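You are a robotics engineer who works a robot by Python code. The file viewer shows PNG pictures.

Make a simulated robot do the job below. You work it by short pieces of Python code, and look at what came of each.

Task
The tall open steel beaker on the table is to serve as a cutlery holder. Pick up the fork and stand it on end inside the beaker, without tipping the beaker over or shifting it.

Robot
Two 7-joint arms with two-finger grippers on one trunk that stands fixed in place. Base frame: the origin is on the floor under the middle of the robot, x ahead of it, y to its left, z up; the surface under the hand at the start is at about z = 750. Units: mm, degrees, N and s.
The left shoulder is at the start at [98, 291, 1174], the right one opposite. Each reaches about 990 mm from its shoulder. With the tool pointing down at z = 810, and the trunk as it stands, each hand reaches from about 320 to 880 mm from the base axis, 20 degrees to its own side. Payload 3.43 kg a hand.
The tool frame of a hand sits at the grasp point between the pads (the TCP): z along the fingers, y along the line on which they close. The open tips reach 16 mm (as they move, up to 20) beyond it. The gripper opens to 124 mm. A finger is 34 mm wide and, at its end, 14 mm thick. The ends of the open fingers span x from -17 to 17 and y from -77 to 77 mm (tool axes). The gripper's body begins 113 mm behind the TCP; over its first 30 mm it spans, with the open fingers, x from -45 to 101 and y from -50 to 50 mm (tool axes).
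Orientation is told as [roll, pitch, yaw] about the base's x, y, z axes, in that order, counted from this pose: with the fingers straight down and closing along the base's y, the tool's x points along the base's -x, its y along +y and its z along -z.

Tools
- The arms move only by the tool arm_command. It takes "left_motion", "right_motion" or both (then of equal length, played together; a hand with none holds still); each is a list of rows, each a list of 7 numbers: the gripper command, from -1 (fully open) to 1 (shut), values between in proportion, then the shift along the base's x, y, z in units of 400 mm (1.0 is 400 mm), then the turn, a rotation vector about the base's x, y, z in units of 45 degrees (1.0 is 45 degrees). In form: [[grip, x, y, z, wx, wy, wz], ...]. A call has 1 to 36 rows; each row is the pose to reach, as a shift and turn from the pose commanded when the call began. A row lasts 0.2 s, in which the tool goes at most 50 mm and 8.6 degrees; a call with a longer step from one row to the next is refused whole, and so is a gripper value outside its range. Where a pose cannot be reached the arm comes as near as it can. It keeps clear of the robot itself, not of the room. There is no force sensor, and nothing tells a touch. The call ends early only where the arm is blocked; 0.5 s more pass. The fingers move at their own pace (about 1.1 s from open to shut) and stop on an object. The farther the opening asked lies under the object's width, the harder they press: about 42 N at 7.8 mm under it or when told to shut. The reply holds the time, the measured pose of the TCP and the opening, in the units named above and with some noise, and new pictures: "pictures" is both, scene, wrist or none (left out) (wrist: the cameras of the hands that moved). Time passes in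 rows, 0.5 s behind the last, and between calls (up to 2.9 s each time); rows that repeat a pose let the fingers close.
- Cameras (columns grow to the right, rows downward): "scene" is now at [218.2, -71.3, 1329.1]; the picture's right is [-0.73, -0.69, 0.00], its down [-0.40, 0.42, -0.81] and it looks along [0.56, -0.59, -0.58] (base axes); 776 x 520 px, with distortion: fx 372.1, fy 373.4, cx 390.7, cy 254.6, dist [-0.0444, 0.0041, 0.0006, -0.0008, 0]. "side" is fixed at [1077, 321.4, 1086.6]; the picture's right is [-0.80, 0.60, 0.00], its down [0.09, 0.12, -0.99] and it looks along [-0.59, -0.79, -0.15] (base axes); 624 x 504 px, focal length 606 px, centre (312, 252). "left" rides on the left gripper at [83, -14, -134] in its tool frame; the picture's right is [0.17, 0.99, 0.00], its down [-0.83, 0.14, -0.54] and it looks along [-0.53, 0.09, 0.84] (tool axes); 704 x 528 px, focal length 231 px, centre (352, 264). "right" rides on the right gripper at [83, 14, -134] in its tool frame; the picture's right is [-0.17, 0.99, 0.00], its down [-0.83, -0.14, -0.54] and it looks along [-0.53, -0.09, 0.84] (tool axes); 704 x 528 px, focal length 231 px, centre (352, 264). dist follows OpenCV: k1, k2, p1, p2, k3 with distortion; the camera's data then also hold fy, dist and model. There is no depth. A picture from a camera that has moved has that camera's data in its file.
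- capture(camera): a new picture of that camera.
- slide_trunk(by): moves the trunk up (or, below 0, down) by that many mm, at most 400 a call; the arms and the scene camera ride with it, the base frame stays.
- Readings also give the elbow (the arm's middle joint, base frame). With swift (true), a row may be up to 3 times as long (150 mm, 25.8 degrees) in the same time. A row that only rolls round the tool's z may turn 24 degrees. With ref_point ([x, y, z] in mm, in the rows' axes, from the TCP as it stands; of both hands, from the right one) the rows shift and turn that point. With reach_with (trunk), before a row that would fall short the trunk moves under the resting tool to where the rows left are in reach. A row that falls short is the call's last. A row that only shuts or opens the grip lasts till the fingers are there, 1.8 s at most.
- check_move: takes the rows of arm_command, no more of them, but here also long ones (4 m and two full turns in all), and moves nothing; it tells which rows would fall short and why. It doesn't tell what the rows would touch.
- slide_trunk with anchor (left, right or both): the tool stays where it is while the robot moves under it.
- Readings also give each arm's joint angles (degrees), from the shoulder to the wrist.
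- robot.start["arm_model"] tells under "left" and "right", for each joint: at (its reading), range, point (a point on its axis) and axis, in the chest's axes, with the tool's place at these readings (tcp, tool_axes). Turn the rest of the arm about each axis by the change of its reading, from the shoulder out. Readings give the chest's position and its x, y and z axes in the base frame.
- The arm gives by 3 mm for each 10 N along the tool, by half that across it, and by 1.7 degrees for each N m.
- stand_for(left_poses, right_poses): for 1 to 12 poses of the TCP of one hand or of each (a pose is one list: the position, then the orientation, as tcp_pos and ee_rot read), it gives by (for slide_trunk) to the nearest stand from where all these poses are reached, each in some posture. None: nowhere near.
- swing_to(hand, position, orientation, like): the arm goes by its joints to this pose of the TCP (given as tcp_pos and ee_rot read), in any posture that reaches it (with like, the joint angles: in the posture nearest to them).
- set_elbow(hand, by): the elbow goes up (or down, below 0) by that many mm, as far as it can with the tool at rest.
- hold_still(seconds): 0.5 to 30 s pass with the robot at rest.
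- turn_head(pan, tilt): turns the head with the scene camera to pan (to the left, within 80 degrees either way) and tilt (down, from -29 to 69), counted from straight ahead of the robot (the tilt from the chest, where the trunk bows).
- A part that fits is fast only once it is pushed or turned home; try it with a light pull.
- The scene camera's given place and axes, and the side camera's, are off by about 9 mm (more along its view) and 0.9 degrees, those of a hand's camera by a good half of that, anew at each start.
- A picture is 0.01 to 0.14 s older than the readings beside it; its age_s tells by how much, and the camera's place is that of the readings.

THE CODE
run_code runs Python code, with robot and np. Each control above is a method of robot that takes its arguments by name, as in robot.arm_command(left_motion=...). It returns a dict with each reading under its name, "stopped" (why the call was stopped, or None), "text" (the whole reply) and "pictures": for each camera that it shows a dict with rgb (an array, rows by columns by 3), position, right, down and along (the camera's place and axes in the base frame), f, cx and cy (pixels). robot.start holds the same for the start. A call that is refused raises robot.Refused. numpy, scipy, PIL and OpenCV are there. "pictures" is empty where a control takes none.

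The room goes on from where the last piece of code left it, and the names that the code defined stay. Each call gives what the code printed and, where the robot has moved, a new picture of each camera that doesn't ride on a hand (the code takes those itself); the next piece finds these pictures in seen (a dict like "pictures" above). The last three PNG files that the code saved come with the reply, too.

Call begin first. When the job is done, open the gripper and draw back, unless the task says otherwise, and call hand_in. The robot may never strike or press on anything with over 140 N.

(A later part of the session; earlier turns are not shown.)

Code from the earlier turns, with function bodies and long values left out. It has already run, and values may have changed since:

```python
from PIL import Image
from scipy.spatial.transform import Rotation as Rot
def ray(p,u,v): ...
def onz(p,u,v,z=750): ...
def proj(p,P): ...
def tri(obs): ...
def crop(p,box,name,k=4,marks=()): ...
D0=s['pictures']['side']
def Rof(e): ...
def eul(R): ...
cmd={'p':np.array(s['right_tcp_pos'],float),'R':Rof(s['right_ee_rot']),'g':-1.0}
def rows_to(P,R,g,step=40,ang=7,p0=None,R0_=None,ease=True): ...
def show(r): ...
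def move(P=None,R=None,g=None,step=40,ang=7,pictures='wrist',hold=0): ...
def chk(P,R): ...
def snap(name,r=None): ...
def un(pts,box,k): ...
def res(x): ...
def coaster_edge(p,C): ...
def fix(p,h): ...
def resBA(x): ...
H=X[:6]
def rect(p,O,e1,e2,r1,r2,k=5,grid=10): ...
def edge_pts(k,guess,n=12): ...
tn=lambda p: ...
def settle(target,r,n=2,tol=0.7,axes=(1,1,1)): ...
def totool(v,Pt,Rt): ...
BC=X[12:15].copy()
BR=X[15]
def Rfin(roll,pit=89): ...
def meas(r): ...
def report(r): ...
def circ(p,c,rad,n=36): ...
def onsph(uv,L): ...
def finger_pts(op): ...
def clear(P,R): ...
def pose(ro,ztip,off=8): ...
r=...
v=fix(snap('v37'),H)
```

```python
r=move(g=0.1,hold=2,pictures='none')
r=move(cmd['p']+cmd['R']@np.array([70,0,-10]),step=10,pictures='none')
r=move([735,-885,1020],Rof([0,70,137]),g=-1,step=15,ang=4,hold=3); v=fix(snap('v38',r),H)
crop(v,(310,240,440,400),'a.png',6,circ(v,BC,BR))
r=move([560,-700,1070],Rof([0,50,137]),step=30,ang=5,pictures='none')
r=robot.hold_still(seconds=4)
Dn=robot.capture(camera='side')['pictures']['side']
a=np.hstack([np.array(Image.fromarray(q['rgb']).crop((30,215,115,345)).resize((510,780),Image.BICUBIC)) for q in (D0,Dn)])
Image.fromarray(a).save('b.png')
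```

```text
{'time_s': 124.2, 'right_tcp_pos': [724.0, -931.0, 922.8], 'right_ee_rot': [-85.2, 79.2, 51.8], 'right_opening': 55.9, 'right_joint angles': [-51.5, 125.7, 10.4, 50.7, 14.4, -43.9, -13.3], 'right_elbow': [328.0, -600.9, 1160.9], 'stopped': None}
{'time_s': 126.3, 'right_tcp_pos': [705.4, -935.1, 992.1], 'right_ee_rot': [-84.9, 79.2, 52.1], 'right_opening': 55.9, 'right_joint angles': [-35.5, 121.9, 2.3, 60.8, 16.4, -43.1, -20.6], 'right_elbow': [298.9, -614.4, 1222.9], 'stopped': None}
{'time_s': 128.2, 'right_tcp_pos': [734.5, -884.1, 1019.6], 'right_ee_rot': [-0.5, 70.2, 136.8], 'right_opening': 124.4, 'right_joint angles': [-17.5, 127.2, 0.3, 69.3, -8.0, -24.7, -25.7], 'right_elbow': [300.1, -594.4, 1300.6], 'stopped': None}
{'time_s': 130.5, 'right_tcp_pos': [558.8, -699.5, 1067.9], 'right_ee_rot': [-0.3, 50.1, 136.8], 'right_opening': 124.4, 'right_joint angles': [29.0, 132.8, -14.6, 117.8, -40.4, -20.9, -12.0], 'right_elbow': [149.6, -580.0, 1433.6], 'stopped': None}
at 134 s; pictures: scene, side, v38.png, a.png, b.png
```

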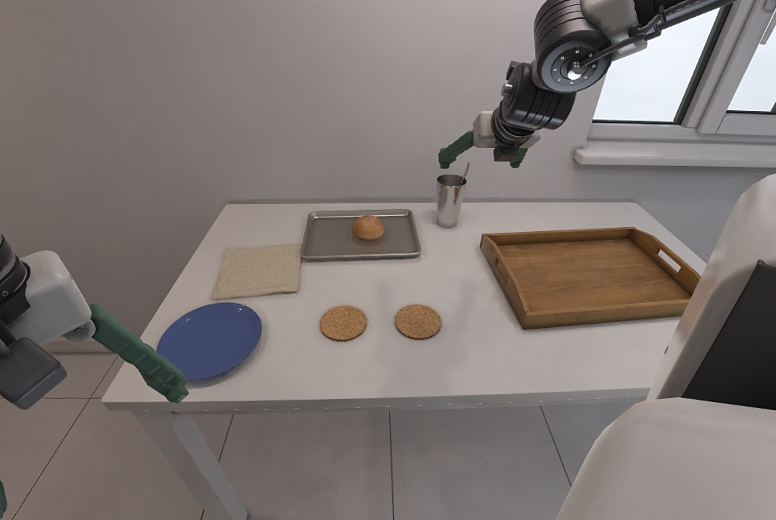

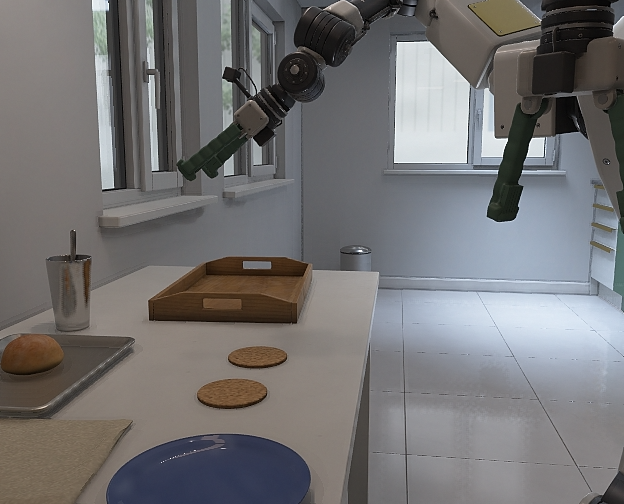

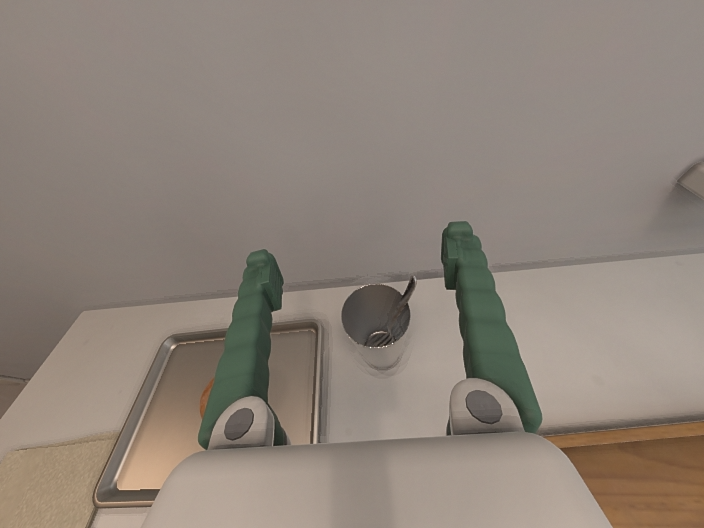

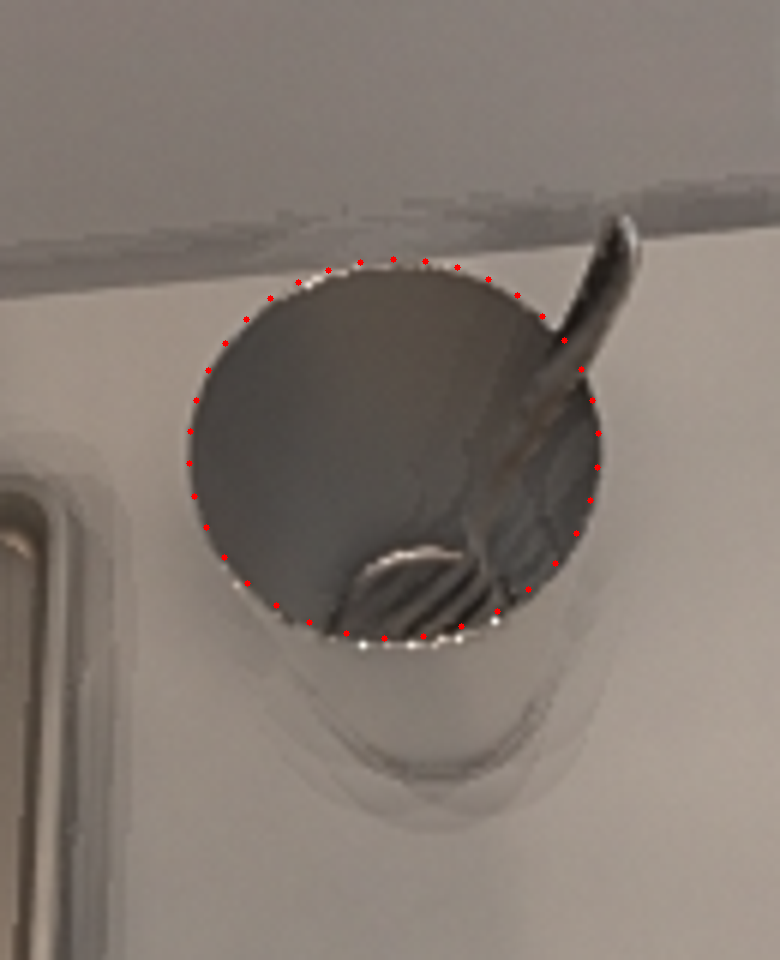

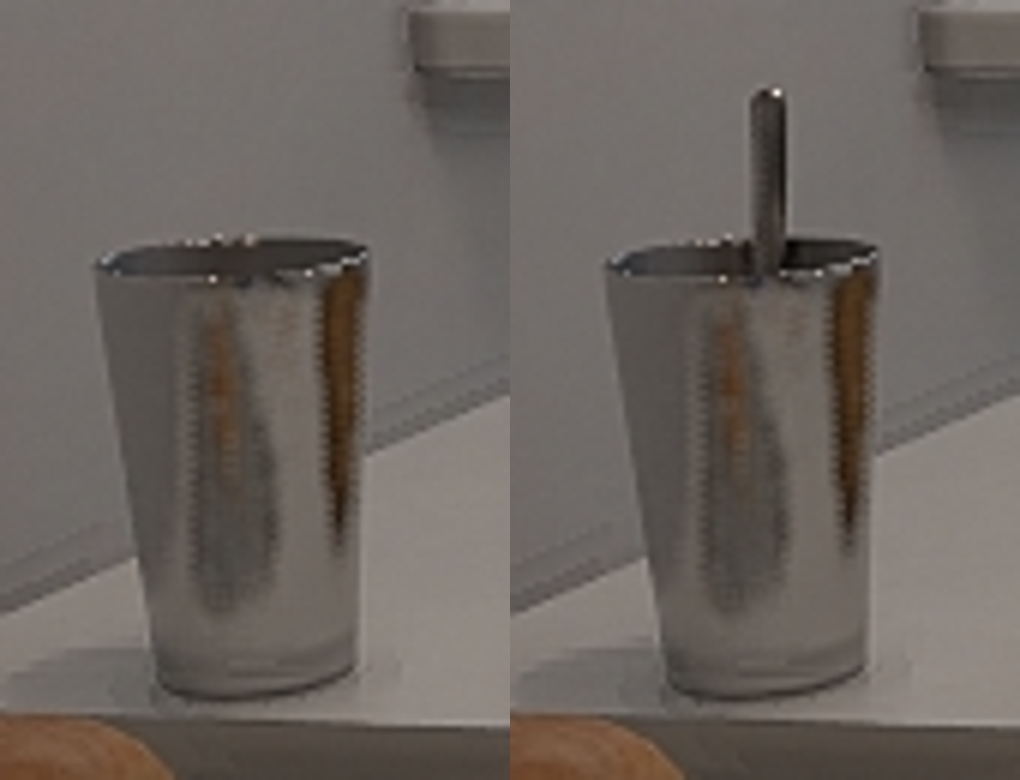

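Request:
hand_in()

```text
Handed in.
```

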